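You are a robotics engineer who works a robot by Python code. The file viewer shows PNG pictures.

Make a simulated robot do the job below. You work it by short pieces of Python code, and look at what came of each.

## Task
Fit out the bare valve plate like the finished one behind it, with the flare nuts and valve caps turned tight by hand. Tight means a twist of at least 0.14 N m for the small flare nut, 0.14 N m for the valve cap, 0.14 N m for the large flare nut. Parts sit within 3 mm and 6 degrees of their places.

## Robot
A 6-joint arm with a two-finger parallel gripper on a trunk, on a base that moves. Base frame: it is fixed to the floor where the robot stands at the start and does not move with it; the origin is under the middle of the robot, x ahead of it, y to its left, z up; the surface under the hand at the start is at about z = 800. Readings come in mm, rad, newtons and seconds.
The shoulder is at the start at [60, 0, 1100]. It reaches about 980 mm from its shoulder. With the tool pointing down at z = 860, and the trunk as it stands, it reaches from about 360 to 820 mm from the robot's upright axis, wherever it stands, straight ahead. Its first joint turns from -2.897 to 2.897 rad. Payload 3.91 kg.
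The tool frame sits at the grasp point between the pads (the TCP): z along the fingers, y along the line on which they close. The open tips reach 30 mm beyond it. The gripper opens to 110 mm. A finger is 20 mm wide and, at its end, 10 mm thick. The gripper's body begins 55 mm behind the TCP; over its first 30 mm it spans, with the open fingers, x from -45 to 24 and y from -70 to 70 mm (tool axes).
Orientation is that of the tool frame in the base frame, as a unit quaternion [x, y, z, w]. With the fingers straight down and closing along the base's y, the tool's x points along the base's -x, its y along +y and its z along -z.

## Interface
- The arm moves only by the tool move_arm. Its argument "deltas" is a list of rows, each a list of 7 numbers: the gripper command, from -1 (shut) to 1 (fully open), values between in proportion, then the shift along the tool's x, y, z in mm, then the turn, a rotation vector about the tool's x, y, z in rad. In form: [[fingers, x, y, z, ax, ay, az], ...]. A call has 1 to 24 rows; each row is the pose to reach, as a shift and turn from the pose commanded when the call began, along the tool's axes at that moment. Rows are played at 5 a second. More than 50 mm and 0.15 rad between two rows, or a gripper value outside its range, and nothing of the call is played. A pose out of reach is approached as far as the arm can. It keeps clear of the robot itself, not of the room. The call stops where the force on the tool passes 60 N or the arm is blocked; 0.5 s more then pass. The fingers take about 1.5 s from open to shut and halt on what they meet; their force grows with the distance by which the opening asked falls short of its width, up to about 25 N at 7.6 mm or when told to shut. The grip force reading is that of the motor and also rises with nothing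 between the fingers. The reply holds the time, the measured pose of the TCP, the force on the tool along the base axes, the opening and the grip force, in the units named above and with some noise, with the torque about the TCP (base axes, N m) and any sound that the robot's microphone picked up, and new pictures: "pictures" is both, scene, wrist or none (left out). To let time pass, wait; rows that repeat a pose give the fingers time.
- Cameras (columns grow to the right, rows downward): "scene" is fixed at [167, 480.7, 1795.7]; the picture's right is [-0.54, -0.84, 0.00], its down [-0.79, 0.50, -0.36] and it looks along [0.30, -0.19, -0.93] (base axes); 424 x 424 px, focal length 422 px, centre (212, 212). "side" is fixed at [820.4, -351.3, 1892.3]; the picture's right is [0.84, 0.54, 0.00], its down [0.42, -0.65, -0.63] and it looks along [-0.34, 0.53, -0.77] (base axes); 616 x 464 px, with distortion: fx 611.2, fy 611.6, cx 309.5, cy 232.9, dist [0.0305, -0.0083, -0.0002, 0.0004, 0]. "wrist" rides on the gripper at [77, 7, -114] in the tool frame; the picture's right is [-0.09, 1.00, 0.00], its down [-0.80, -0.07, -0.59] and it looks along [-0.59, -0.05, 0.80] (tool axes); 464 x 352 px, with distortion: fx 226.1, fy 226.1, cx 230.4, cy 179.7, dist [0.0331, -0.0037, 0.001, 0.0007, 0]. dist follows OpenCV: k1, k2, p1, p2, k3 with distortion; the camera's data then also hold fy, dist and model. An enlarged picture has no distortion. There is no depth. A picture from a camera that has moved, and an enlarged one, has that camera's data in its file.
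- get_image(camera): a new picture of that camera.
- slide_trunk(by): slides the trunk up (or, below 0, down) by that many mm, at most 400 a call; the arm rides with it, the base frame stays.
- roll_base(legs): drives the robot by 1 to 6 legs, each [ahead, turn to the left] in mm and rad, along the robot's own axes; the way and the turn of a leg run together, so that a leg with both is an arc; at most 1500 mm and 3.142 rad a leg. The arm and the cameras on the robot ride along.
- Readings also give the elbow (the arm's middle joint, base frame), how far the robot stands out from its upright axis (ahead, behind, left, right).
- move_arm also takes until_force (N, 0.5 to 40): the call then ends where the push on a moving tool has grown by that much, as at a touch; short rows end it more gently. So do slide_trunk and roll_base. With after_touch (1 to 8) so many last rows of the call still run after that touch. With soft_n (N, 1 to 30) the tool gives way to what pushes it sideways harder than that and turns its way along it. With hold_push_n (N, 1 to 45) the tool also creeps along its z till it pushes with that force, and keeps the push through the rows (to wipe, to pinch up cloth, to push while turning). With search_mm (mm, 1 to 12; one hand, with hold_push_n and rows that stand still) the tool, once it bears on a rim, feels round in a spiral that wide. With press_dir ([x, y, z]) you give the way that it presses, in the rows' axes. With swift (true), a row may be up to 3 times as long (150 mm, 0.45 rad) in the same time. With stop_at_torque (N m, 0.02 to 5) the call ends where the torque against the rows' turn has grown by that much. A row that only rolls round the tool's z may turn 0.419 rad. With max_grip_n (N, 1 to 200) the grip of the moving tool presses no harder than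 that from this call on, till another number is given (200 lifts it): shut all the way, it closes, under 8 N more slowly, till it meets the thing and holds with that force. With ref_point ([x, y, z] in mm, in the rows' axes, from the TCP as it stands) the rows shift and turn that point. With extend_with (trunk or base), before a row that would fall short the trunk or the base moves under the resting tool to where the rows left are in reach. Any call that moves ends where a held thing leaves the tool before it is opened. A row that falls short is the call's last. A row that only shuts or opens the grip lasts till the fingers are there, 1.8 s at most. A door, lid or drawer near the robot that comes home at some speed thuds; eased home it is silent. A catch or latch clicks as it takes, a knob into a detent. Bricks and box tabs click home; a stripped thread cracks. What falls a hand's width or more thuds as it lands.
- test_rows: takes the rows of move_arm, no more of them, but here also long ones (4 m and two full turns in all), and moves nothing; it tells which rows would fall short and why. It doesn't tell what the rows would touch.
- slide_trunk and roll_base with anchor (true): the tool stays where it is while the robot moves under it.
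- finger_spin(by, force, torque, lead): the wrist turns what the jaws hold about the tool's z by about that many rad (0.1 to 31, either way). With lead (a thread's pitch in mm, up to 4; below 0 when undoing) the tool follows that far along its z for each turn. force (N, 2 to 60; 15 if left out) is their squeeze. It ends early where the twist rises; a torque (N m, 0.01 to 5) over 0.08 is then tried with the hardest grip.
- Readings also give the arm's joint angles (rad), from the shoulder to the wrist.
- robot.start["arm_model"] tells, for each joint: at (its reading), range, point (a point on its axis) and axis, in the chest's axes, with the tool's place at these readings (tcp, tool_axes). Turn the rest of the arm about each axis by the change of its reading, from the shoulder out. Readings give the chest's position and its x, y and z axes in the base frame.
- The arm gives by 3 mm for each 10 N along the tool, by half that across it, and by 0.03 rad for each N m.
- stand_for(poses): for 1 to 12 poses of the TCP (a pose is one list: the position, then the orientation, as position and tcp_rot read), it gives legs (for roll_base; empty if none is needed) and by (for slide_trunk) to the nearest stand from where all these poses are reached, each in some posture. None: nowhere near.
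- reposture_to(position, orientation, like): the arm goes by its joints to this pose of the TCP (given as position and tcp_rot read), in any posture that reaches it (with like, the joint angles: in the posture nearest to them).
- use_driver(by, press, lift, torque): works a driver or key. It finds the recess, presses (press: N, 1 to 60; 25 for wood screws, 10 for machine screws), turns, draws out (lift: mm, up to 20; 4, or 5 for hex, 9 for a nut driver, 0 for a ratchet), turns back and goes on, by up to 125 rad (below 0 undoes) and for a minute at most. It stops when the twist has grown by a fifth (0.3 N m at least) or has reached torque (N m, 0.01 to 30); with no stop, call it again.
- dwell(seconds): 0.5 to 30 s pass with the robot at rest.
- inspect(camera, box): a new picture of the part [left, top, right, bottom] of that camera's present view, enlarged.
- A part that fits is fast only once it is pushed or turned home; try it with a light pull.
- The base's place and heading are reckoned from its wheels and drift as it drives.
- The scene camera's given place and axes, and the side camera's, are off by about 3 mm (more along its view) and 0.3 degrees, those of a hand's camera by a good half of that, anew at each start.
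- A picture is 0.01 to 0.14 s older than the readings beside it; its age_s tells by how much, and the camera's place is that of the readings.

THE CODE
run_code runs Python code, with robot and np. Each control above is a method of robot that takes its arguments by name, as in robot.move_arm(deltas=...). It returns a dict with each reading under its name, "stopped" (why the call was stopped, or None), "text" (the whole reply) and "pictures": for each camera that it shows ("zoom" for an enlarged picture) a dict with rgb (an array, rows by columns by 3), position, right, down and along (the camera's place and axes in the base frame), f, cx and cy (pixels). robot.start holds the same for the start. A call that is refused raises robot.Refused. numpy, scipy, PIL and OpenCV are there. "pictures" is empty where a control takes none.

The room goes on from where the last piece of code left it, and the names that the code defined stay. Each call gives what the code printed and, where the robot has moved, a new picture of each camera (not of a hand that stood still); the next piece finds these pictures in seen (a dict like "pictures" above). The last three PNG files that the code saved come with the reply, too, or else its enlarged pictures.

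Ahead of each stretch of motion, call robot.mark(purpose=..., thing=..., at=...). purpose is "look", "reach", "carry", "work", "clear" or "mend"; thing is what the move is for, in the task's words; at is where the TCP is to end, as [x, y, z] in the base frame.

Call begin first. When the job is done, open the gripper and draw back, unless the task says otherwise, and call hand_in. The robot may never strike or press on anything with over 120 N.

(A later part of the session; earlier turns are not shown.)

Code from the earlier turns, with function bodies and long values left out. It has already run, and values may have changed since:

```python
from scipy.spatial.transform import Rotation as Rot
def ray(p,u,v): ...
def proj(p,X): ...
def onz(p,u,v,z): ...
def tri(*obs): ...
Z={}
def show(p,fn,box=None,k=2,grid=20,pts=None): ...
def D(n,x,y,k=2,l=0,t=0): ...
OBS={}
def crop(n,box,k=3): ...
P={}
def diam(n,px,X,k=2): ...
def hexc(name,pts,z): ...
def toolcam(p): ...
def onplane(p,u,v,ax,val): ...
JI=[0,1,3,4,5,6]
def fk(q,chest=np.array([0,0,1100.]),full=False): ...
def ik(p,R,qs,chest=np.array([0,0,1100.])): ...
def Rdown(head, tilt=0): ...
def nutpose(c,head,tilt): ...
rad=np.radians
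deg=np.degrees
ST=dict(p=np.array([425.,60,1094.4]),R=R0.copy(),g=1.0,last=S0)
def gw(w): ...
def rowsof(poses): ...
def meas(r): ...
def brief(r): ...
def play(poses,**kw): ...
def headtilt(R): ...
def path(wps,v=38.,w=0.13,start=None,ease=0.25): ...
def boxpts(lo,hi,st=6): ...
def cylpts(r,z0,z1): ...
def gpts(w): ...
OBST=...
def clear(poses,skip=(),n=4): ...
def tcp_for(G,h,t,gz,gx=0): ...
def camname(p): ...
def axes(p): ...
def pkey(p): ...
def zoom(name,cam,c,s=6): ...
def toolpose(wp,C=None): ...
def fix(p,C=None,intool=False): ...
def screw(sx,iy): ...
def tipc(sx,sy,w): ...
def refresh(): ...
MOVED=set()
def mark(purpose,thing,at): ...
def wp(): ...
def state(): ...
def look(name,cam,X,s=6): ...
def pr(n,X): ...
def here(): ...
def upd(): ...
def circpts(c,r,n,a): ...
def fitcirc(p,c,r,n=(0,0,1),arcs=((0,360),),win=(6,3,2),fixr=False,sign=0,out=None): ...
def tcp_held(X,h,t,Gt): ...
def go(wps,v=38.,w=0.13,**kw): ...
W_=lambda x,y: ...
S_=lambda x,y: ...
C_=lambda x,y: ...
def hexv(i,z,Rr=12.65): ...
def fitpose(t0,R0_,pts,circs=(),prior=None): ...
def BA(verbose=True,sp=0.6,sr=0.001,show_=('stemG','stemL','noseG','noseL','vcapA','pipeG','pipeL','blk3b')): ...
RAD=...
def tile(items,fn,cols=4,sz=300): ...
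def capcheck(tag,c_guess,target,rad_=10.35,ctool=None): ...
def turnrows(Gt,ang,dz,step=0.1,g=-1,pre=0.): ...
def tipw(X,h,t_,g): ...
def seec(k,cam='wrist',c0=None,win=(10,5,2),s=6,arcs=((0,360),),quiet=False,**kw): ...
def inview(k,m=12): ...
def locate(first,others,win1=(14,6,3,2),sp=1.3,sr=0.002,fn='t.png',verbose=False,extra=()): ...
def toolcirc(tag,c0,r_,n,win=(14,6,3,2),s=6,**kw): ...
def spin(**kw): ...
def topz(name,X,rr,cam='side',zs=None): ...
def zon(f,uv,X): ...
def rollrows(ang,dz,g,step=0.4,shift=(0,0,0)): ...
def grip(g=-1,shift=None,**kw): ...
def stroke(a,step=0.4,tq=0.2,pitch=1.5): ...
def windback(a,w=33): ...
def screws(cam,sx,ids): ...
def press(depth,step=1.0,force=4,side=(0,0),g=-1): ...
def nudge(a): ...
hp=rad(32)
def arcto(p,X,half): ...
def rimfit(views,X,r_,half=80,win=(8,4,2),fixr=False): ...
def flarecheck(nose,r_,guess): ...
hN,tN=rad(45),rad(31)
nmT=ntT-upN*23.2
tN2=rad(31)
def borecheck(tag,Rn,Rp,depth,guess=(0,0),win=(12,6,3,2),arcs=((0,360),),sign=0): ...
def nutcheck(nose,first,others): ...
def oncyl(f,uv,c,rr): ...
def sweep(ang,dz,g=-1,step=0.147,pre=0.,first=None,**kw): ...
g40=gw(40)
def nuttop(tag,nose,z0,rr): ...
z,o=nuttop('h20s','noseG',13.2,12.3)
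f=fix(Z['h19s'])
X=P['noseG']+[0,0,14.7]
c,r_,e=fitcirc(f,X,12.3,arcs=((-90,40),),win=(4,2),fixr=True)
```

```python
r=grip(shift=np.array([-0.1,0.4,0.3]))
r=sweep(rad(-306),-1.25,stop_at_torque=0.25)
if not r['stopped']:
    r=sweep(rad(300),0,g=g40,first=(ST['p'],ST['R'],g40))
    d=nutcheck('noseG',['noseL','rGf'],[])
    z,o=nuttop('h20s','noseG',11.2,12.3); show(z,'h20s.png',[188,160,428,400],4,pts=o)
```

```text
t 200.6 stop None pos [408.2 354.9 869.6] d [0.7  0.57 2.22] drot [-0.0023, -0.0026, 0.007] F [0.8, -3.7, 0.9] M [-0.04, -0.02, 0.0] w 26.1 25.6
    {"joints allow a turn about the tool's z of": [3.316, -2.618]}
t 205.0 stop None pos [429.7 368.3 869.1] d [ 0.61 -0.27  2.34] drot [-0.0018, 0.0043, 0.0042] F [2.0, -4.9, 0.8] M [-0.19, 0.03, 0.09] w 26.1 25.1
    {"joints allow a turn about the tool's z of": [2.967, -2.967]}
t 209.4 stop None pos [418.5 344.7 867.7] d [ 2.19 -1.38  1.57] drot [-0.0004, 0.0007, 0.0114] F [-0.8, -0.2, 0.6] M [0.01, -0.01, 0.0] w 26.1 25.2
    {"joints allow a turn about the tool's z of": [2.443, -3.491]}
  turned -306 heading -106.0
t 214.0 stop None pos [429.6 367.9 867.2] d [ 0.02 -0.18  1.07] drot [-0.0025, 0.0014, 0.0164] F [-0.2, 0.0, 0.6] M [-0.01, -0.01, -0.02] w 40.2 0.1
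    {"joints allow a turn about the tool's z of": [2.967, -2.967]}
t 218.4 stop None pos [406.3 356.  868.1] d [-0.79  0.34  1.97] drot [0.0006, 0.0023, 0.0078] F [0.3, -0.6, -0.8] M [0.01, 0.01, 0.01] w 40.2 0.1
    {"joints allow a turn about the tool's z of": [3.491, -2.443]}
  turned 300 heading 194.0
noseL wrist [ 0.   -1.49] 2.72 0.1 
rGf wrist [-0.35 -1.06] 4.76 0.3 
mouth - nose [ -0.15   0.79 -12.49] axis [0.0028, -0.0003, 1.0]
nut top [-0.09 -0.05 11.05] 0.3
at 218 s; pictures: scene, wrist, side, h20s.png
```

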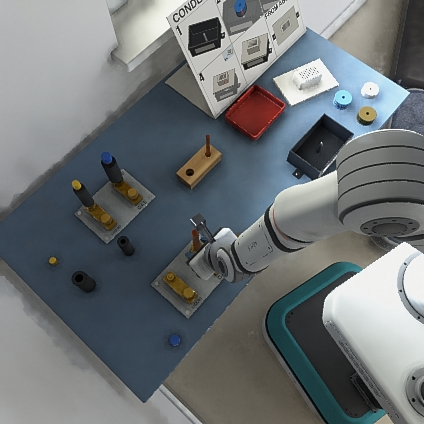

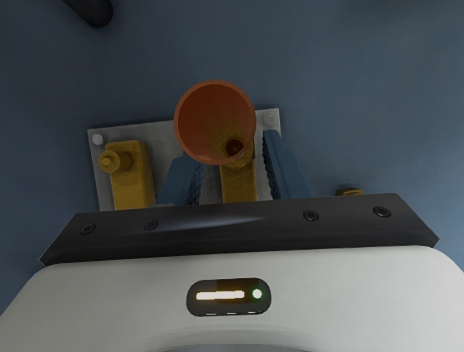

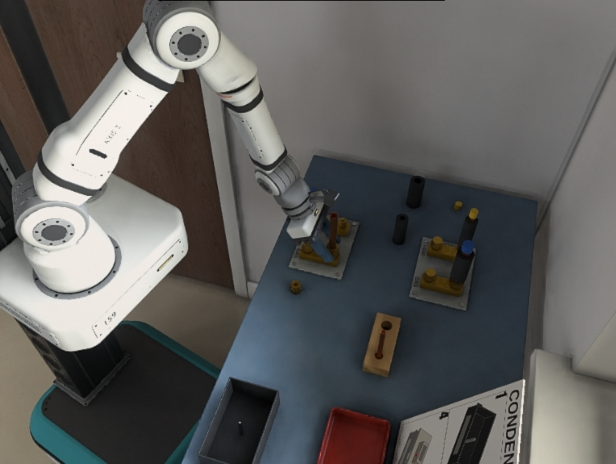

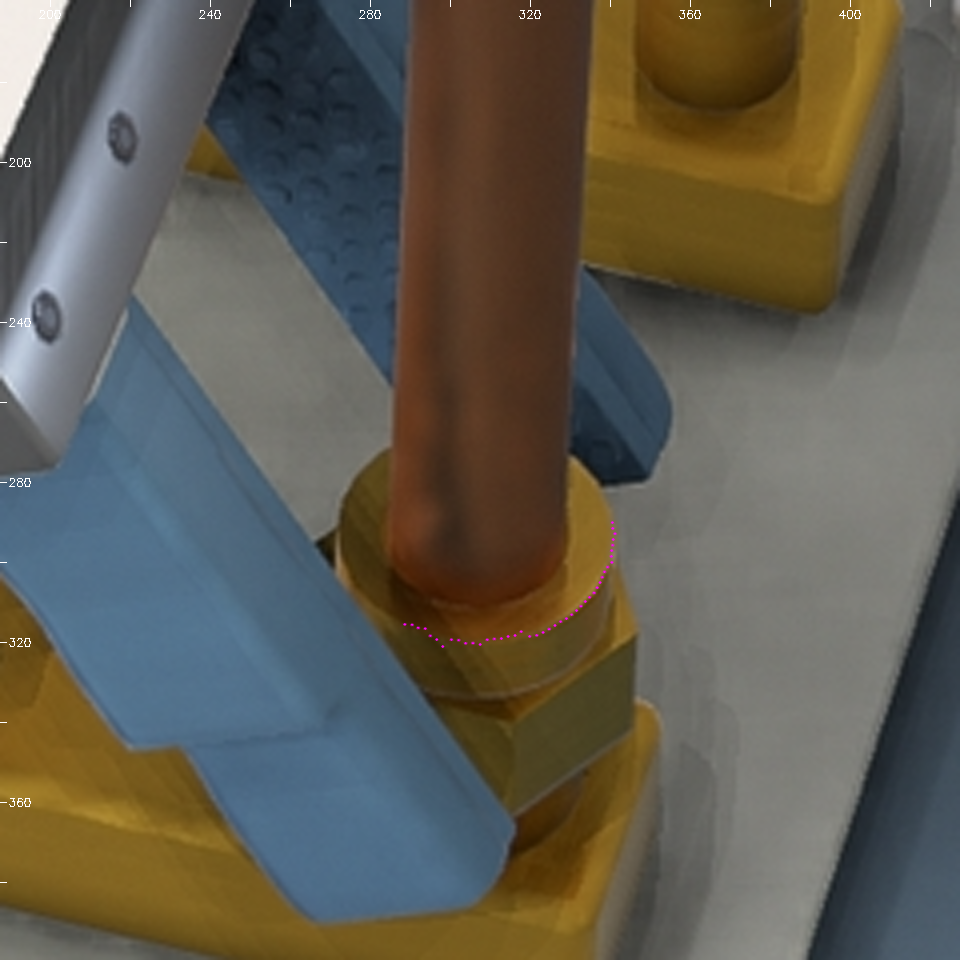

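```python
r=grip(shift=np.array([0.0,-0.6,0.0]))
r=sweep(rad(-190),-0.8,stop_at_torque=0.22)
if not r['stopped']: r=sweep(rad(-112),-0.45,step=0.087,stop_at_torque=0.2)
print(r['joint angles'])
```

```text
t 219.2 stop None pos [407.3 355.7 867.3] d [0.21 0.64 1.17] drot [0.0006, 0.0023, 0.0078] F [-1.0, -1.4, 0.4] M [-0.03, 0.0, -0.04] w 26.1 25.3
    {"joints allow a turn about the tool's z of": [3.491, -2.443]}
t 224.3 stop None pos [433.6 359.8 867.7] d [0.33 0.64 2.37] drot [-0.0008, -0.0021, 0.0093] F [1.9, -1.4, 0.2] M [-0.01, -0.01, 0.05] w 26.1 25.2
    {"joints allow a turn about the tool's z of": [2.618, -3.316]}
  turned -190 heading 4.0
t 229.4 stop None pos [415.2 344.6 867.3] d [-0.67 -1.02  2.42] drot [0.0002, -0.0024, 0.0144] F [-0.2, 0.2, 0.5] M [0.01, 0.02, 0.02] w 26.1 25.4
    {"joints allow a turn about the tool's z of": [2.618, -3.316]}
  turned -112 heading -108.0
[-0.646, 0.665, 0.0, 2.224, 2.138, 0.363, 0.419]
at 229 s; pictures: scene, wrist, side
```

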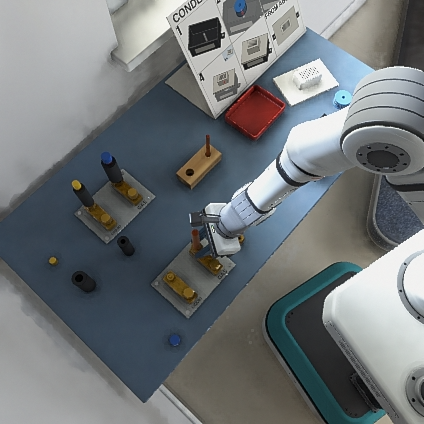

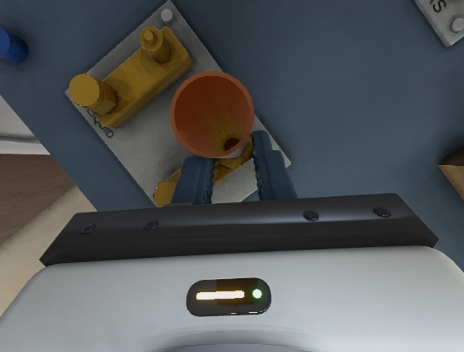

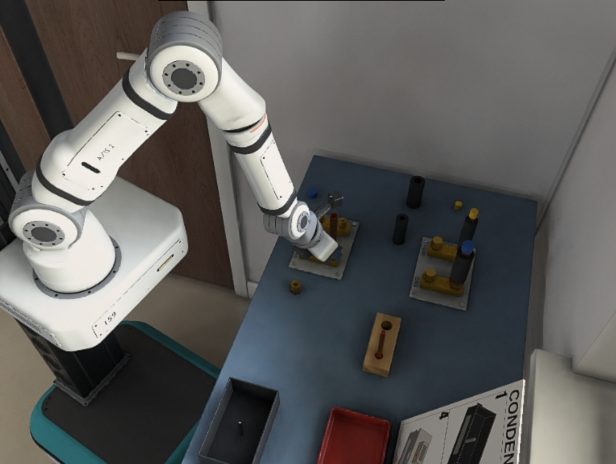

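```python
r=sweep(rad(240),0,g=g40,first=(ST['p'],ST['R'],g40))
d=nutcheck('noseG',['capG','rGf'],['rGn','nutL'])
z,o=nuttop('h20s','noseG',9.8,12.3); show(z,'h20s.png',[188,160,428,400],4,pts=o)
```

```text
t 233.7 stop None pos [433.9 362.3 866.3] d [0.88 1.3  1.42] drot [-0.0041, 0.0046, 0.01] F [0.4, -0.7, -0.5] M [-0.02, 0.01, -0.02] w 40.3 0.0
    {"joints allow a turn about the tool's z of": [2.618, -3.316]}
t 237.4 stop None pos [411.7 368.8 868.1] d [0.58 0.64 3.22] drot [0.0011, 0.0056, 0.0107] F [0.1, 0.4, 0.9] M [0.0, 0.01, -0.03] w 40.3 0.1
    {"joints allow a turn about the tool's z of": [3.665, -2.269]}
  turned 240 heading 132.0
capG wrist [1.05 0.52] 10.61 0.72 REJECTED
rGf failed
mouth - nose [ -0.56   0.37 -12.38] axis [0.0059, -0.0022, 1.0]
nut top [-0.09 -0.05 10.01] 0.21
at 237 s; pictures: scene, wrist, side, h20s.png
```

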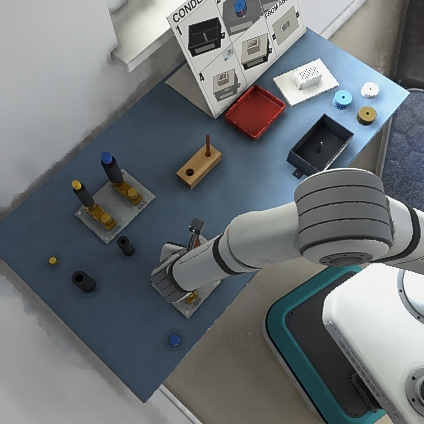

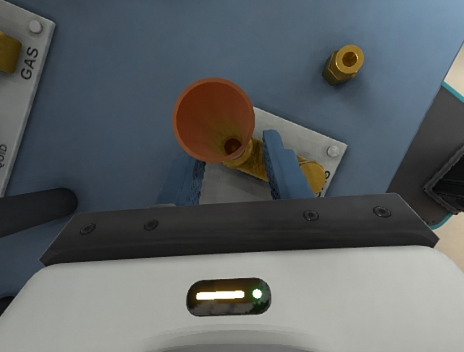

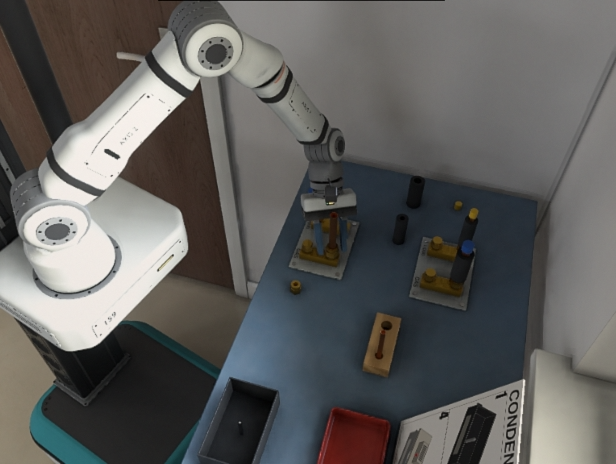

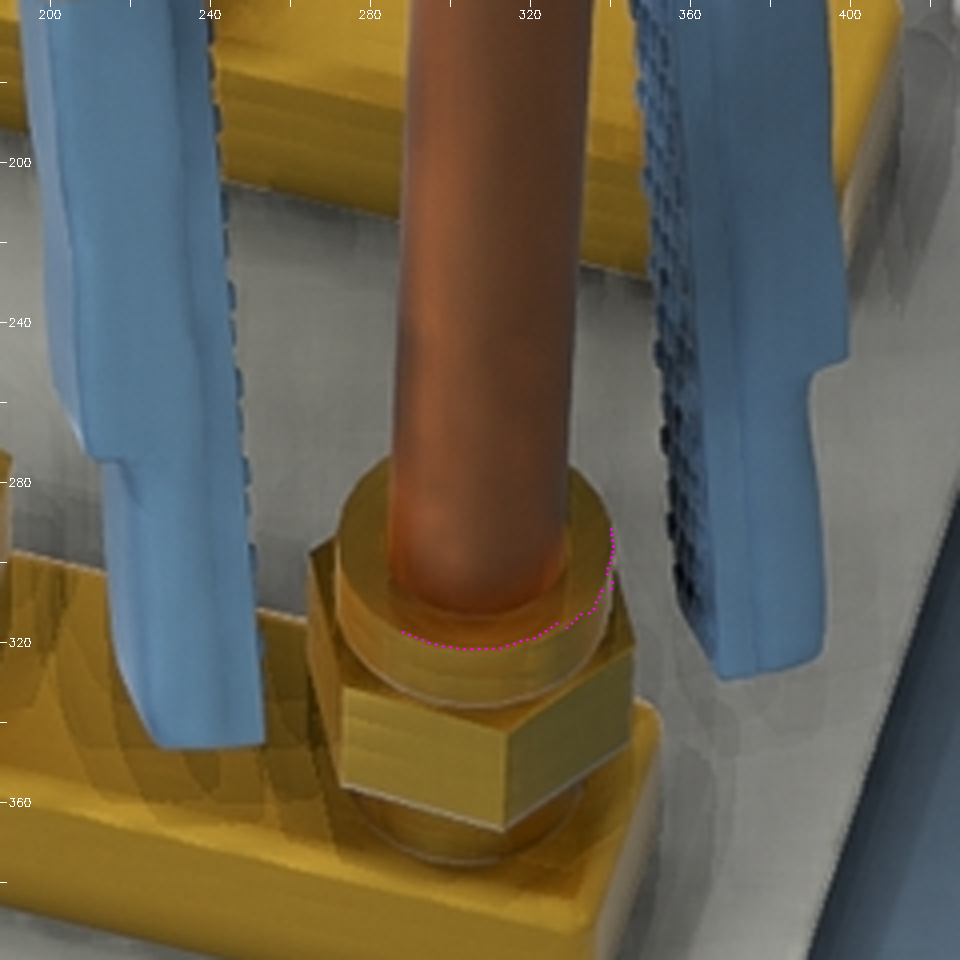

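```python
for q in [(341,785),(503,829)]: print('my mouth',oncyl(fix(Z['h20s']),D('h20s',*q,4,188,160)[1:],P['noseG'],15.58)[2]-P['noseG'][2])
r=grip(shift=np.array([0.2,0,-0.5]))
r=sweep(rad(-120),-0.5,step=0.092,stop_at_torque=0.2)
if not r['stopped']: r=sweep(rad(-112),-0.45,step=0.087,stop_at_torque=0.2)
```

```text
my mouth -12.848223042619225
my mouth -12.546495536746193
t 238.3 stop None pos [410.4 369.6 866.3] d [-0.92  1.44  1.92] drot [-0.0058, -0.0004, 0.0098] F [-1.2, -1.1, -0.8] M [0.0, 0.01, -0.01] w 26.4 24.9
    {"joints allow a turn about the tool's z of": [3.665, -2.269]}
t 243.4 stop None pos [433.6 362.1 866.9] d [0.38 1.1  3.02] drot [-0.0, 0.0026, 0.0088] F [0.9, -0.8, 1.7] M [0.05, 0.06, 0.05] w 26.4 24.8
    {"joints allow a turn about the tool's z of": [2.618, -3.316]}
  turned -120 heading 12.0
t 246.5 stop stopped in row 11: the torque grew by the amount asked; the commanded pose is now the measured one pos [430.3 349.8 865. ] d [0. 0. 0.] drot [0.0, 0.0, 0.0] F [-0.3, -0.1, 0.9] M [-0.03, 0.04, -0.2] w 26.4 24.4
    {"joints allow a turn about the tool's z of": [2.269, -3.665], 'stopped in row 11': 'the torque grew by the amount asked; the commanded pose is now the measured one'}
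  turned -48 heading -36.2
at 246 s; pictures: scene, wrist, side
```

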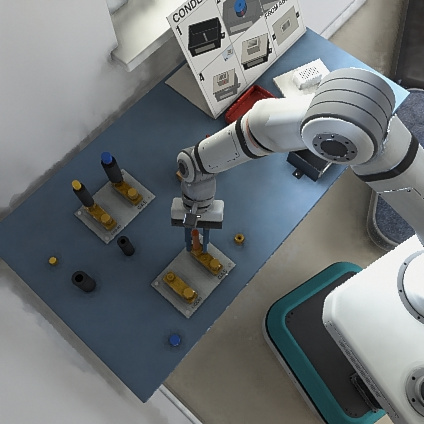

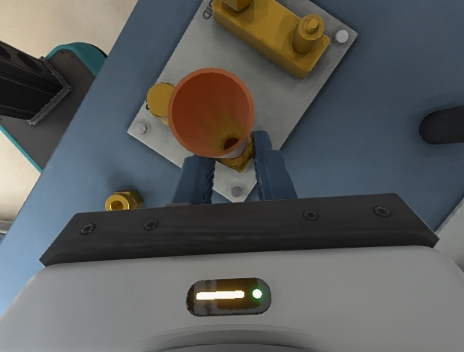

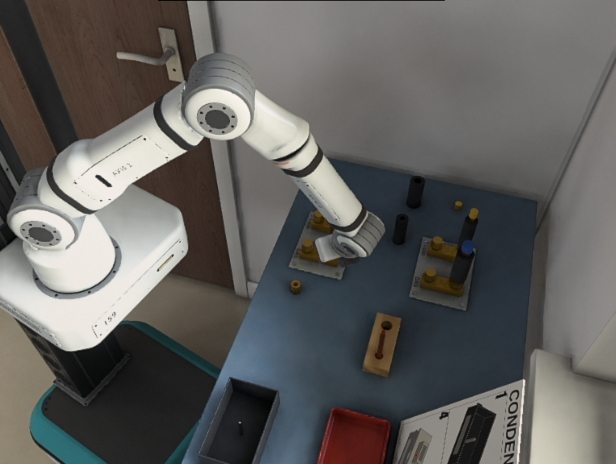

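```python
def nudgeN(a):
    c=ST['p']+ST['R']@nmT; R=Rot.from_euler('z',-a).as_matrix()@ST['R']; r=play([(c-R@nmT,R,-1)]*3); ST['h']-=a
    F=np.array(r.get('mean force',r['wrist_force'])); M=np.array(r['ft_torque'])-np.cross(R@nmT/1000,F); print('twist about the nut axis',round(M[2],3)); return M[2]
m=nudgeN(0.026)
```

```text
t 247.1 stop None pos [430.3 349.7 865. ] d [0.21 0.18 0.  ] drot [-0.0023, -0.0001, 0.0173] F [-0.4, 0.8, 0.4] M [0.0, 0.0, 0.26] w 26.4 24.8
    {'mean force': [-0.26, 0.26, 0.61], "joints allow a turn about the tool's z of": [2.269, -3.665]}
twist about the nut axis 0.261
at 247 s; pictures: scene, wrist, side
```

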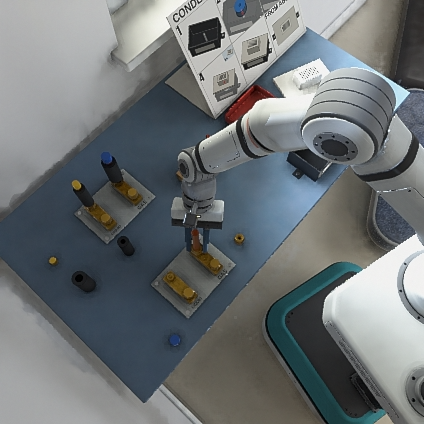

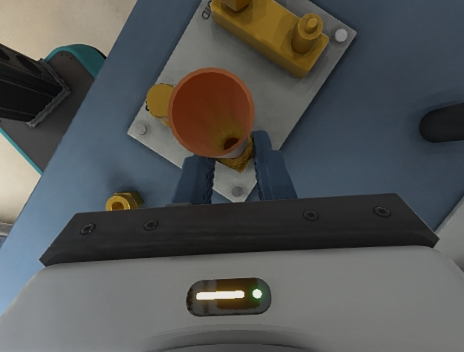

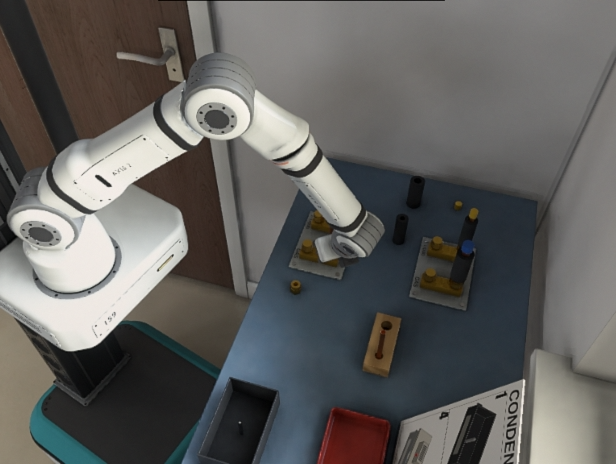

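```python
OBST['noseG']=(P['noseG']+[0,0,9.5],15.6); MOVED.add('noseG'); refresh()
pL=P['pipeL'].copy(); p_=ST['p'].copy(); back=-ST['R'][:,2]; h0=ST['h']; t0_=headtilt(ST['R'])[1]
wps=[(p_+back*45,h0,t0_,g40),(p_+back*105+[0,0,10],h0+0.1,rad(24),g40),(pL+[-60,45,85],rad(5),rad(8),gw(32)),(pL+[-8,6,62],rad(28),rad(1),gw(30)),(pL+[0,0,44],hp,0,gw(30))]
ST['g']=g40
ps=[(ST['p'],ST['R'],g40)]+path(wps,v=26,w=0.125); print(len(ps),clear(ps[2:],skip=['noseG']))
mark('clear','large flare nut',wps[0][0]); mark('reach','thin copper pipe',pL+[0,0,-5])
r=play(ps); ST['h']=hp
its=[]
k,ob,it=seec('pipeL',win=(9,4,2),sign=1); its.append(it)
if ob: OBS[k].append(ob)
BA(False,sp=1.3,sr=0.002)
RAD['holeG']=11.15
t,R=locate([],['holeG','f_capG','f_rGn','nutL'],extra=its)
print('world d',P['pipeL']-t,np.round(R[:,2],4).tolist(),P['pipeL'],P['holeL'])
```

```text
18 [('fing:pipeG2', 10.9), ('fing:pipeL', 17.2), ('body:pipeG2', 26.0), ('fing:stemG', 29.0)]
t 251.6 stop None pos [628.1 200.6 963.4] d [3.29 2.19 0.56] drot [-0.0044, 0.0008, 0.0072] F [0.2, -0.7, -0.4] M [-0.04, 0.02, -0.01] w 29.7 0.1
    {"joints allow a turn about the tool's z of": [3.142, -2.793]}
pipeL wrist [ 0.34 -0.61] 4.07 0.59 REJECTED
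world d [ -2.41  -1.58 -46.19] [-0.0015, -0.0047, -1.0] [624.83 198.35 918.81] [624.95 198.45 829.72]
at 252 s; pictures: scene, wrist, side, t.png
```

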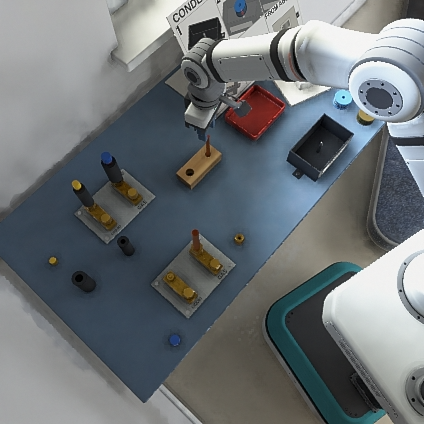

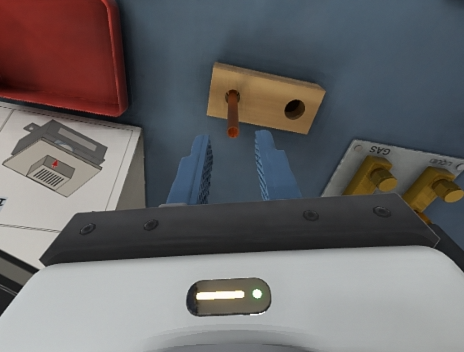

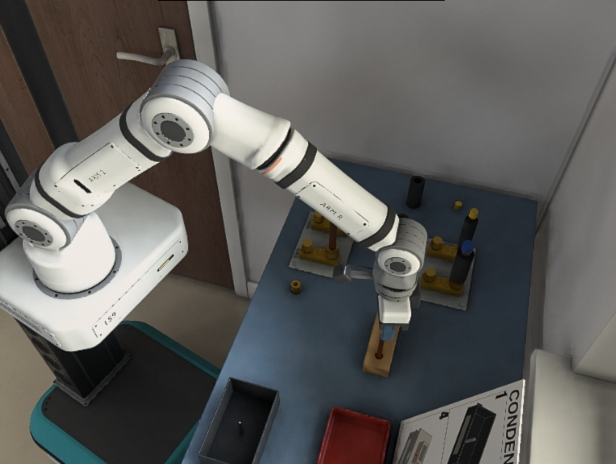

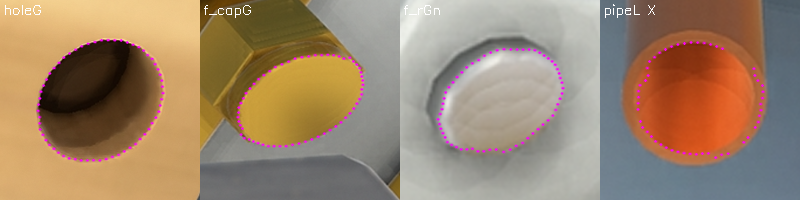

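```python
ST['R']=R.copy(); d=P['pipeL']-t
r=go([(ST['p']+[d[0],d[1],-18],hp,0,gw(24)),(ST['p']+[d[0],d[1],d[2]-5],hp,0,gw(19))],v=16)
cs,c,e,it=toolcirc('k0',np.array([0,0,-5.]),4.73,(0,0,-1),win=(12,5,3,2),arcs=((100,260),)); print('before',cs,c,e)
if abs(c[1])<1.5 and abs(c[0])<2.5: r=grip()
cs,c,e,it2=toolcirc('k1',np.array([c[0],0,-5.]),3.9,(0,0,-1),sign=1,win=(3,2)); print('after',cs,c,e)
tile([it,it2],'t.png',2,400)
```

```text
t 253.2 stop None pos [624.6 198.5 912.2] d [2.21 1.67 0.55] drot [0.0, 0.0, -0.0036] F [0.3, -0.3, -0.2] M [0.02, 0.0, 0.02] w 19.4 0.0
    {"joints allow a turn about the tool's z of": [3.142, -2.793]}
before [-0.73  0.2  -4.88] [-0.65  0.2  -5.  ] 0.11
t 254.0 stop None pos [624.4 198.5 914.8] d [2.01 1.67 3.15] drot [0.0, 0.0, -0.0036] F [-0.6, -0.1, 0.4] M [-0.04, -0.03, 0.0] w 8.6 25.2
    {'mean force': [0.23, -0.17, 0.1], "joints allow a turn about the tool's z of": [3.142, -2.793]}
after [  5.23   0.43 -13.34] [-0.61  0.05 -5.  ] 0.89
at 254 s; pictures: scene, wrist, side, t.png
```

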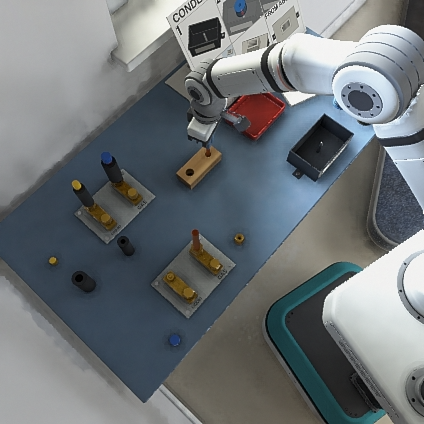

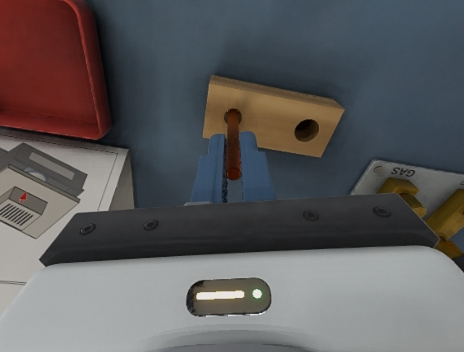

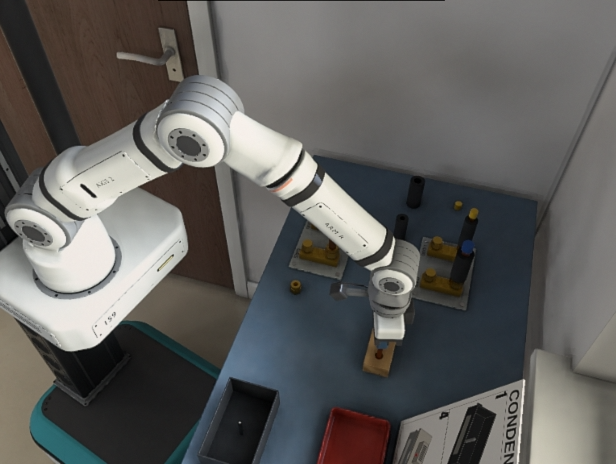

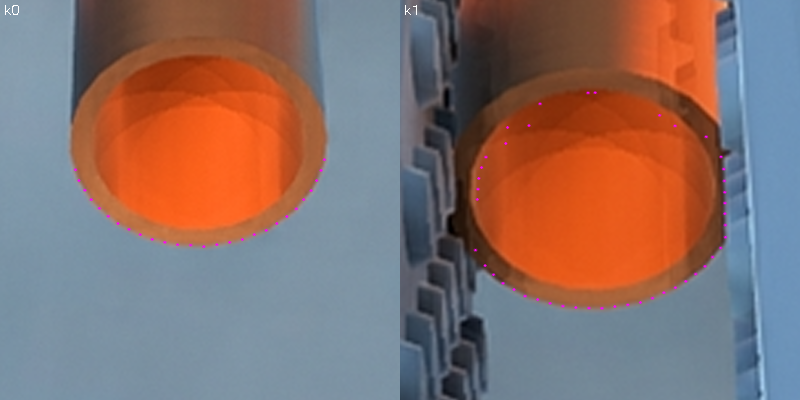

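```python
MOVED.add('pipeL'); OBST.pop('pipeL'); nL=P['noseL'].copy(); p_=ST['p'].copy()
hov=nL+[0,0,12+110]
wps=[(p_+[0,0,22],hp,0,-1),(p_+[0,0,46],hp,0,-1),(p_+[-14,24,82],hp,0,-1),(np.array([520,370,998.]),hp,0,-1),(np.array([452,436,996.]),hp,0,-1),(hov+[10,0,14],hp,0,-1),(hov,hp,0,-1)]
ps=path(wps,v=23); print(len(ps),clear([(a,b,gw(9)) for a,b,c in ps]),min(np.hypot(*(a-P['noseG'])[:2]) for a,b,c in ps),min(np.hypot(*(a-P['slvL'])[:2]) for a,b,c in ps))
mark('carry','thin copper pipe',nL+[0,0,106])
r=go(wps,v=23)
t,R=locate(['capG','capL'],['rGf','rLf','rLn','blue'],win1=(10,5,3,2),fn=None); nL=P['noseL']; X=t+R@[-0.6,0,109.4]
look('h21a','wrist',nL+[0,0,10],6); show(Z['h21a'],'h21a.png',pts=[pr('h21a',nL),pr('h21a',X)])
look('h21s','side',nL+[0,0,45]); show(Z['h21s'],'h21s.png',[208,60,408,400],3,pts=[pr('h21s',nL),pr('h21s',X)]); print(X-nL,np.round(R[:,2],4).tolist())
```

```text
21 [('fing:pipeG2', 58.2), ('fing:holder', 64.0), ('body:pipeG2', 68.6), ('fing:table', 89.5)] 83.69944155688681 83.35804383021151
t 258.7 stop None pos [398.7 447.  973. ] d [2.49 2.85 1.41] drot [0.0, 0.0, -0.0016] F [-0.5, -0.2, -0.2] M [0.0, -0.01, 0.02] w 8.6 24.7
    {"joints allow a turn about the tool's z of": [2.618, -3.316]}
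capL wrist [0.29 0.2 ] 10.39 0.28 
rGf wrist [-0.21 -0.41] 5.43 0.24 REJECTED
[ 2.62  1.87 14.91] [-0.0001, -0.0009, -1.0]
at 259 s; pictures: scene, wrist, side, h21a.png, h21s.png
```

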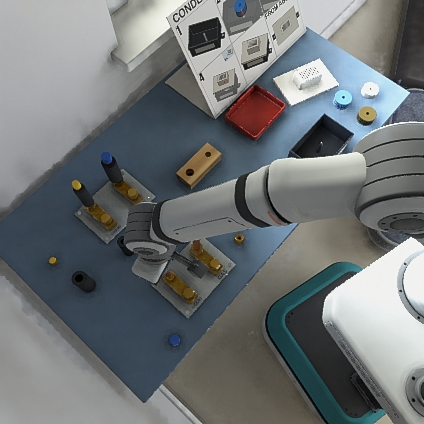

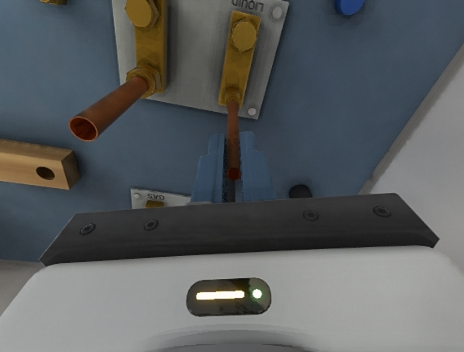

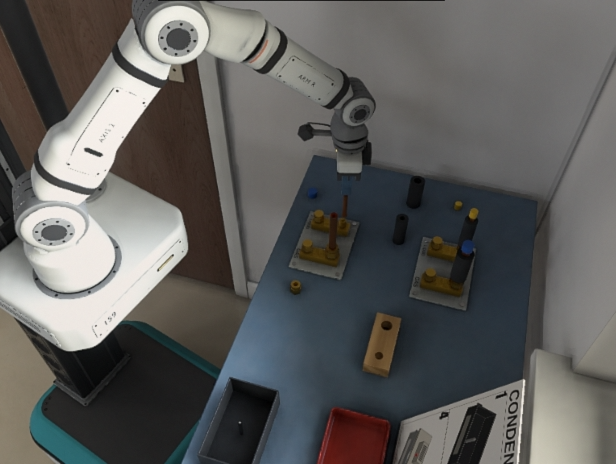

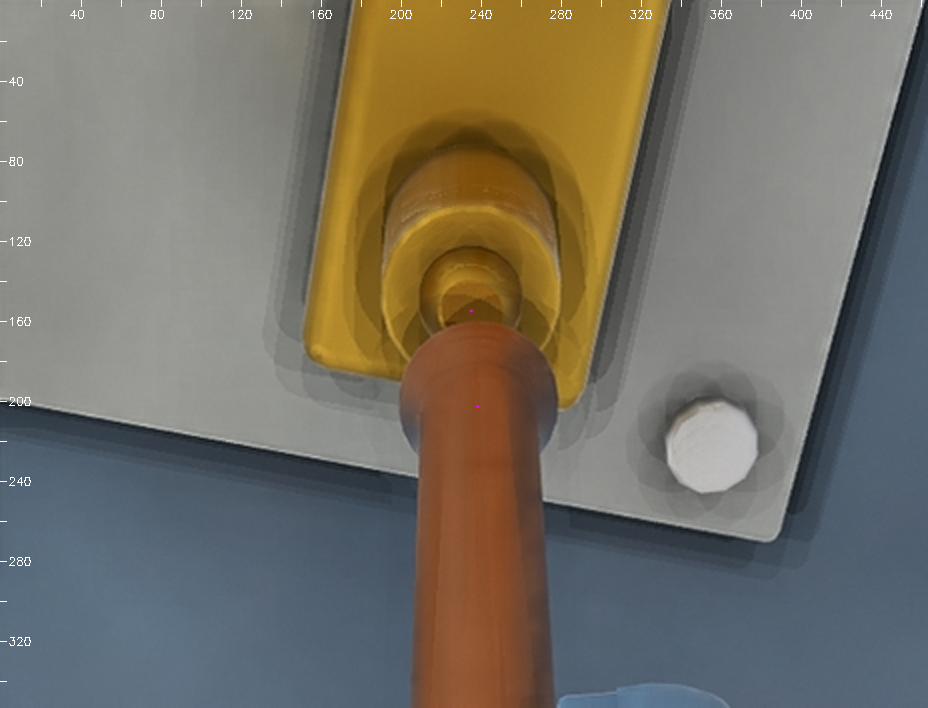

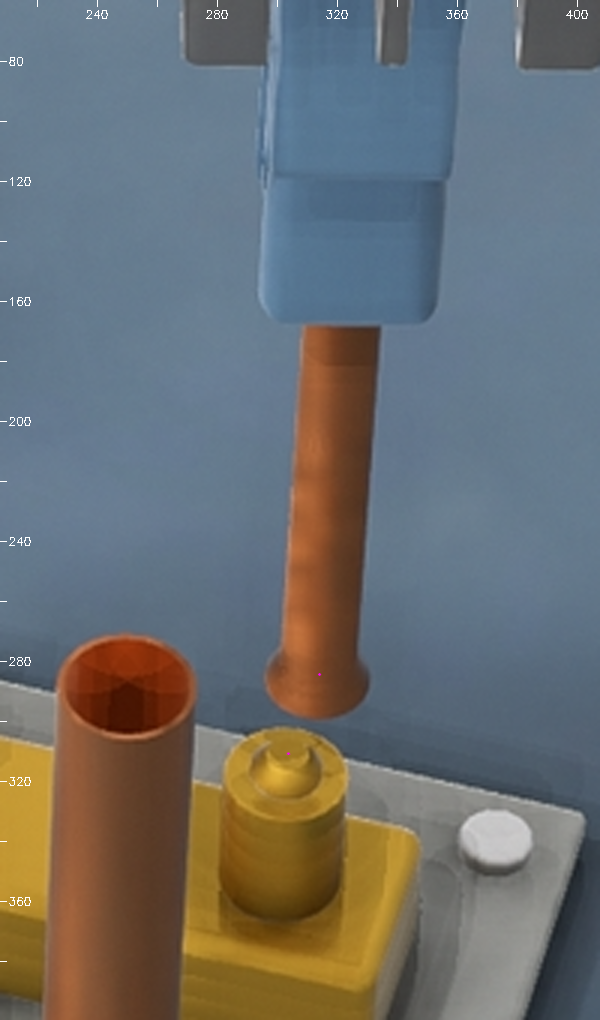

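```python
fl,e,its=rimfit([(Z['h21a'],None),(Z['h21s'],None)],X,6.45,95,win=(5,3,2)); print('flare',fl-nL,e,'in tool',R.T@(fl-t),[i[2] for i in its]); flT=R.T@(fl-t); d=fl-nL
r=go([(ST['p']+[-d[0],-d[1],-(d[2]-2.0)],hp,0,-1)],v=7)
d=flarecheck('noseL',6.45,None)
```

```text
flare [ 2.48  1.84 13.8 ] [0.09, 0.09] in tool [ -0.46   0.04 110.51] ['r6.52 e0.18', 'r6.42 e0.10']
t 259.8 stop None pos [394.8 443.1 961.1] d [1.07 0.78 1.31] drot [0.0, 0.0, -0.0036] F [0.1, 0.1, -0.2] M [0.05, -0.02, 0.01] w 8.6 25.5
    {"joints allow a turn about the tool's z of": [2.618, -3.316]}
capG wrist [0.57 0.13] 10.65 1.22 REJECTED
capL wrist [ 0.83 -0.87] 10.4 0.32 
rGf wrist [13.33 19.77] 28.39 0.8 REJECTED
flare [ 0.41 -1.    1.85] [0.08, 0.08] via tool [ 0.4  -1.03  1.73]
at 260 s; pictures: scene, wrist, side, t2.png
```

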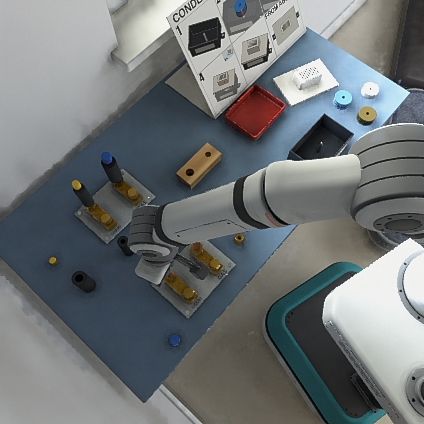

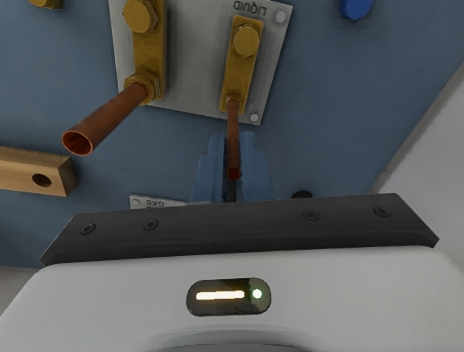

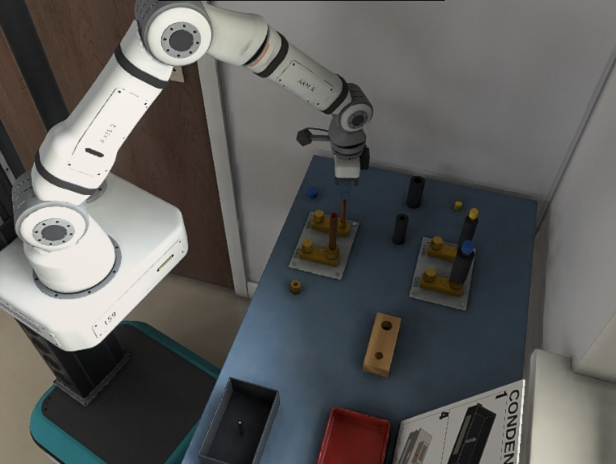

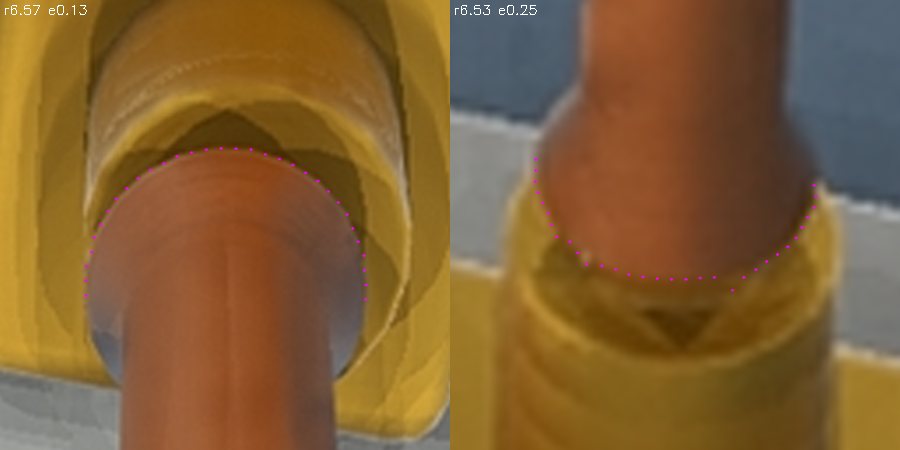

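```python
r,went=press(10,1.0,3.5,side=(-0.4,0.9))
d=flarecheck('noseL',6.5,None)
```

```text
t 262.1 stop stopped in row 9: the force on the tool changed by as much as was asked; the commanded pose now lies on the row's line, as far along as the tool got pos [395.7 445.6 955.9] d [0. 0. 0.] drot [0.0, 0.0, 0.0] F [0.6, 0.7, 1.4] M [-0.03, 0.01, -0.01] w 8.6 25.2
    {"joints allow a turn about the tool's z of": [2.618, -3.316], 'stopped in row 9': "the force on the tool changed by as much as was asked; the commanded pose now lies on the row's line, as far along as the tool got"}
  went down 5.2
capG wrist [-0.28  0.73] 10.39 0.53 
capL wrist [-0.27  0.92] 10.47 0.35 
rGf wrist [2.39 2.6 ] 8.77 0.69 REJECTED
flare [-0.02  0.32 -5.49] [0.15, 0.15] via tool [-0.04  0.2  -3.38]
at 262 s; pictures: scene, wrist, side, t2.png
```

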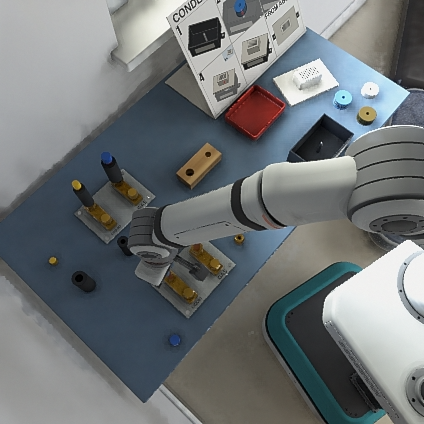

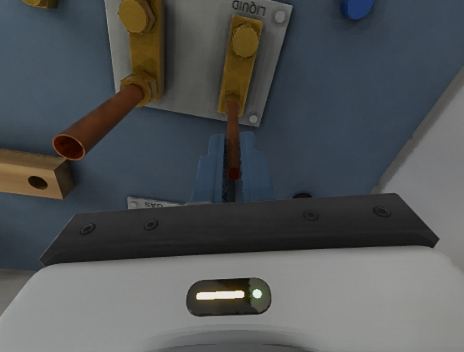

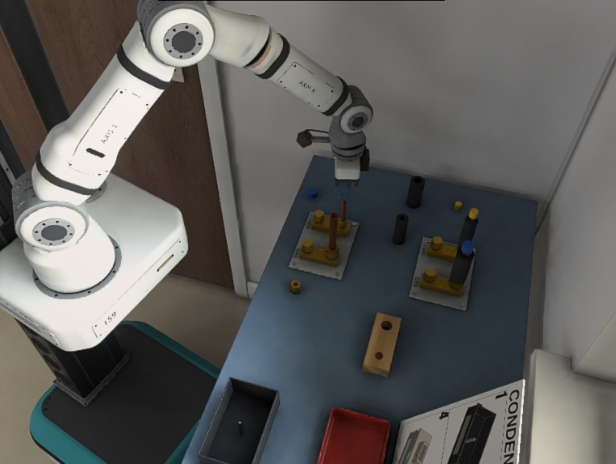

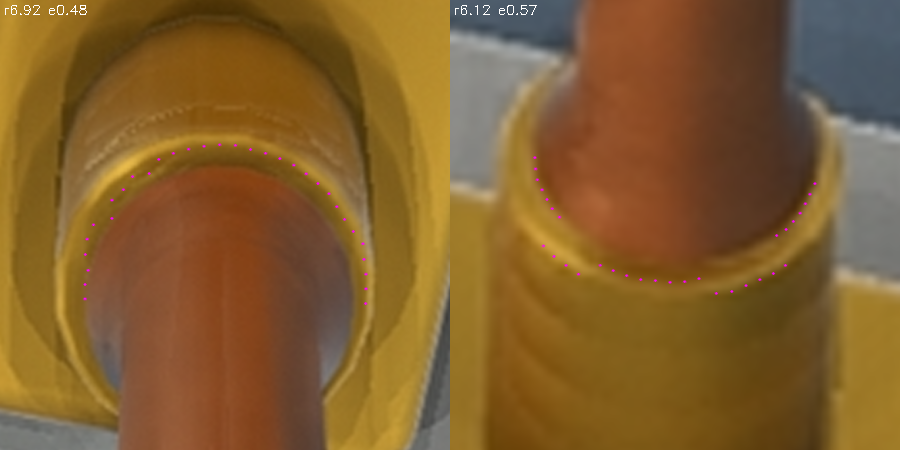

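```python
mark('clear','thin copper pipe',ST['p']+[0,0,50])
r=play([(ST['p'],ST['R'],gw(15))]*2)
cs,c,e,it=toolcirc('k0',np.array([-0.6,0,-5.]),4.73,(0,0,-1),win=(12,5,3,2),arcs=((100,260),)); print(cs,c,e)
t,R=here(); P['topL']=P['noseL']+[0,0,111.2]; print(t+R@c-P['topL'])
OBST['pipeL2']=(P['topL'].copy(),4.8)
c=P['noseL']+[0,0,-13]
for rng in (range(60,-40,-10),range(60,231,10)):
    q=np.array(ST['last']['joint angles'])
    for h in rng:
        b=Rdown(rad(h),tN2); a=c-b@nmT; q,e=ik(a,b,q)
        if h<20 or h>170 or h%30==0: print(h,q[JI],clear([(a,b,gw(34))],skip=['noseL','pipeL2'],n=3))
```

```text
t 262.9 stop None pos [395.8 445.7 955.6] d [2.47 2.48 1.01] drot [0.0, 0.0, -0.0016] F [0.2, -0.5, 0.2] M [-0.01, 0.01, 0.01] w 15.3 0.0
    {'mean force': [0.19, -0.13, 0.18], "joints allow a turn about the tool's z of": [2.618, -3.316]}
[-0.49 -0.11 -4.53] [-0.16 -0.09 -5.  ] 0.12
[-0.52  0.79  1.06]
60 [-0.94  1.08  1.2  -0.05  1.4  -0.08] [('body:pipeL2', 16.5), ('fing:stemL', 18.8), ('fing:table', 37.3)]
30 [-0.85  1.06  1.24  0.17  1.36  0.25] [('body:pipeL2', 16.5), ('fing:stemL', 30.7), ('body:slvL', 36.7)]
10 [-0.8   1.02  1.34  0.32  1.26  0.45] [('body:pipeL2', 16.5), ('body:pipeG2', 25.3), ('fing:stemL', 33.2)]
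0 [-0.77  0.99  1.4   0.4   1.19  0.54] [('body:pipeL2', 16.5), ('body:pipeG2', 20.2), ('fing:stemL', 30.0)]
-10 [-0.75  0.96  1.47  0.48  1.11  0.62] [('body:pipeG2', 14.6), ('body:pipeL2', 16.5), ('fing:stemL', 26.5)]
-20 [-0.73  0.93  1.54  0.56  1.02  0.7 ] [('body:pipeG2', 6.5), ('body:pipeL2', 16.5), ('fing:stemL', 21.9)]
-30 [-0.72  0.9   1.62  0.65  0.93  0.77] [('body:pipeG2', -3.8), ('body:pipeL2', 16.5), ('fing:stemL', 18.0)]
60 [-0.94  1.08  1.2  -0.05  1.4  -0.08] [('body:pipeL2', 16.5), ('fing:stemL', 18.8), ('fing:table', 37.3)]
90 [-1.03  1.03  1.3  -0.28  1.29 -0.39] [('fing:stemL', 14.1), ('body:pipeL2', 16.5), ('fing:table', 37.3)]
120 [-1.1   0.95  1.5  -0.51  1.07 -0.66] [('fing:stemL', 14.3), ('body:pipeL2', 16.5), ('fing:table', 37.3)]
150 [-1.14  0.85  1.73 -0.8   0.8  -0.84] [('fing:stemL', 12.7), ('body:pipeL2', 16.5), ('fing:table', 37.3)]
180 [-1.12  0.76  1.94 -1.24  0.51 -0.89] [('body:pipeL2', 16.5), ('fing:stemL', 21.5), ('fing:table', 37.3)]
190 [-1.09  0.74  2.   -1.46  0.42 -0.85] [('body:pipeL2', 16.5), ('fing:stemL', 24.6), ('body:pipeG2', 35.8)]
200 [-1.06  0.72  2.05 -1.73  0.35 -0.77] [('body:pipeL2', 16.5), ('fing:stemL', 25.4), ('body:pipeG2', 26.9)]
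210 [-1.03  0.71  2.09 -2.07  0.29 -0.62] [('body:pipeL2', 16.5), ('body:pipeG2', 21.2), ('fing:stemL', 22.1)]
220 [-0.98  0.7   2.11 -2.49  0.24 -0.39] [('body:pipeG2', 16.1), ('body:pipeL2', 16.5), ('fing:stemL', 19.3)]
230 [-0.94  0.7   2.12 -2.99  0.22 -0.09] [('body:pipeG2', 8.5), ('fing:stemL', 15.8), ('body:pipeL2', 16.5)]
at 263 s; pictures: scene, wrist, side, 872_zoom.png
```

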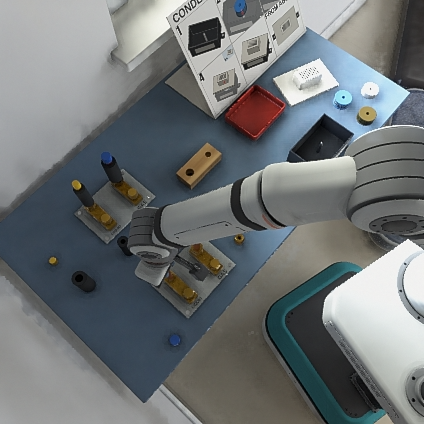

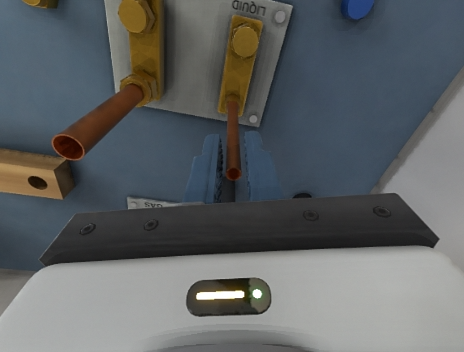

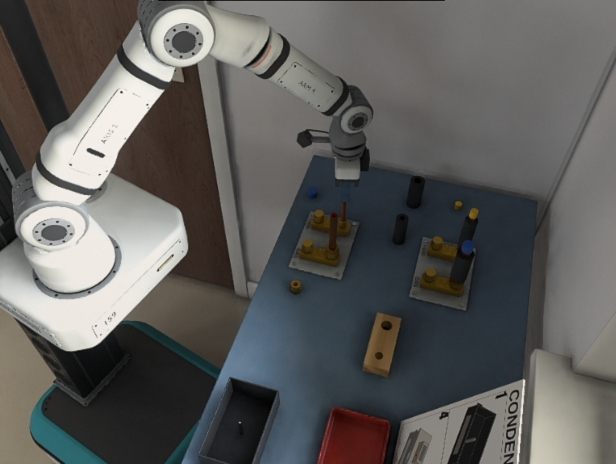

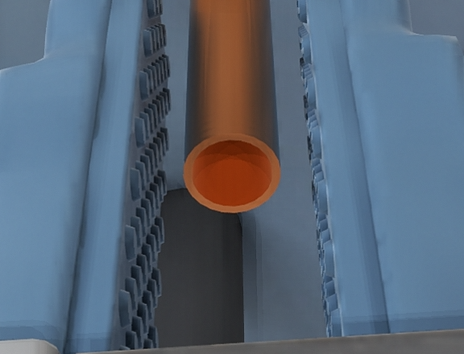

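```python
hN=rad(-8); nut=P['nutL'].copy(); g38=gw(38); p_=ST['p'].copy()
gN=tcp_for([*nut[:2],810.4],hN,tN,25)
wps=[(p_+[0,0,22],hp,0,gw(30)),(p_+[0,0,50],hp,0,g38),(p_+[0,-70,64],rad(22),rad(6),g38),(gN+[-4,14,165],rad(2),rad(22),g38),(gN+[0,0,95],rad(-7),rad(30),g38),(gN+[0,0,34],hN,tN,g38)]
ST['g']=gw(26)
ps=path(wps,v=26,w=0.12); print(len(ps),clear(ps[4:]),clear([(gN,Rdown(hN,tN),gw(34))],skip=['nutL']))
mark('clear','thin copper pipe',wps[1][0]); mark('reach','small flare nut',gN)
r=go(wps,v=26,w=0.12)
t,R=locate(['nutL'],['rGn','capG','rGf'],win1=(12,5,3,2),fn=None)
look('h22a','wrist',nut,6); show(Z['h22a'],'h22a.png',pts=[pr('h22a',P['nutL'])])
print('G',t+R@[0,0,25]-P['nutL'],deg(headtilt(R)),'y tilt',R[2,1])
```

```text
17 [('fing:nutL', 13.8), ('fing:pipeG2', 27.3), ('fing:pipeL2', 30.1), ('fing:table', 35.0)] [('fing:table', 1.0), ('body:pipeG2', 41.4), ('body:noseG', 45.0), ('fing:stemG', 50.5)]
t 266.7 stop None pos [410.2 253.8 865.4] d [ 2.62  1.61 -0.43] drot [0.0033, -0.0037, -0.0046] F [-0.3, 0.3, 0.6] M [0.04, 0.05, -0.01] w 37.8 0.1
    {"joints allow a turn about the tool's z of": [2.618, -3.316]}
nutL wrist [ 0.42 -0.26] 9.88 0.23 
G [ 3.29  1.73 22.06] [-8.22 30.79] y tilt 0.003922700097991109
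at 267 s; pictures: scene, wrist, side, h22a.png
```

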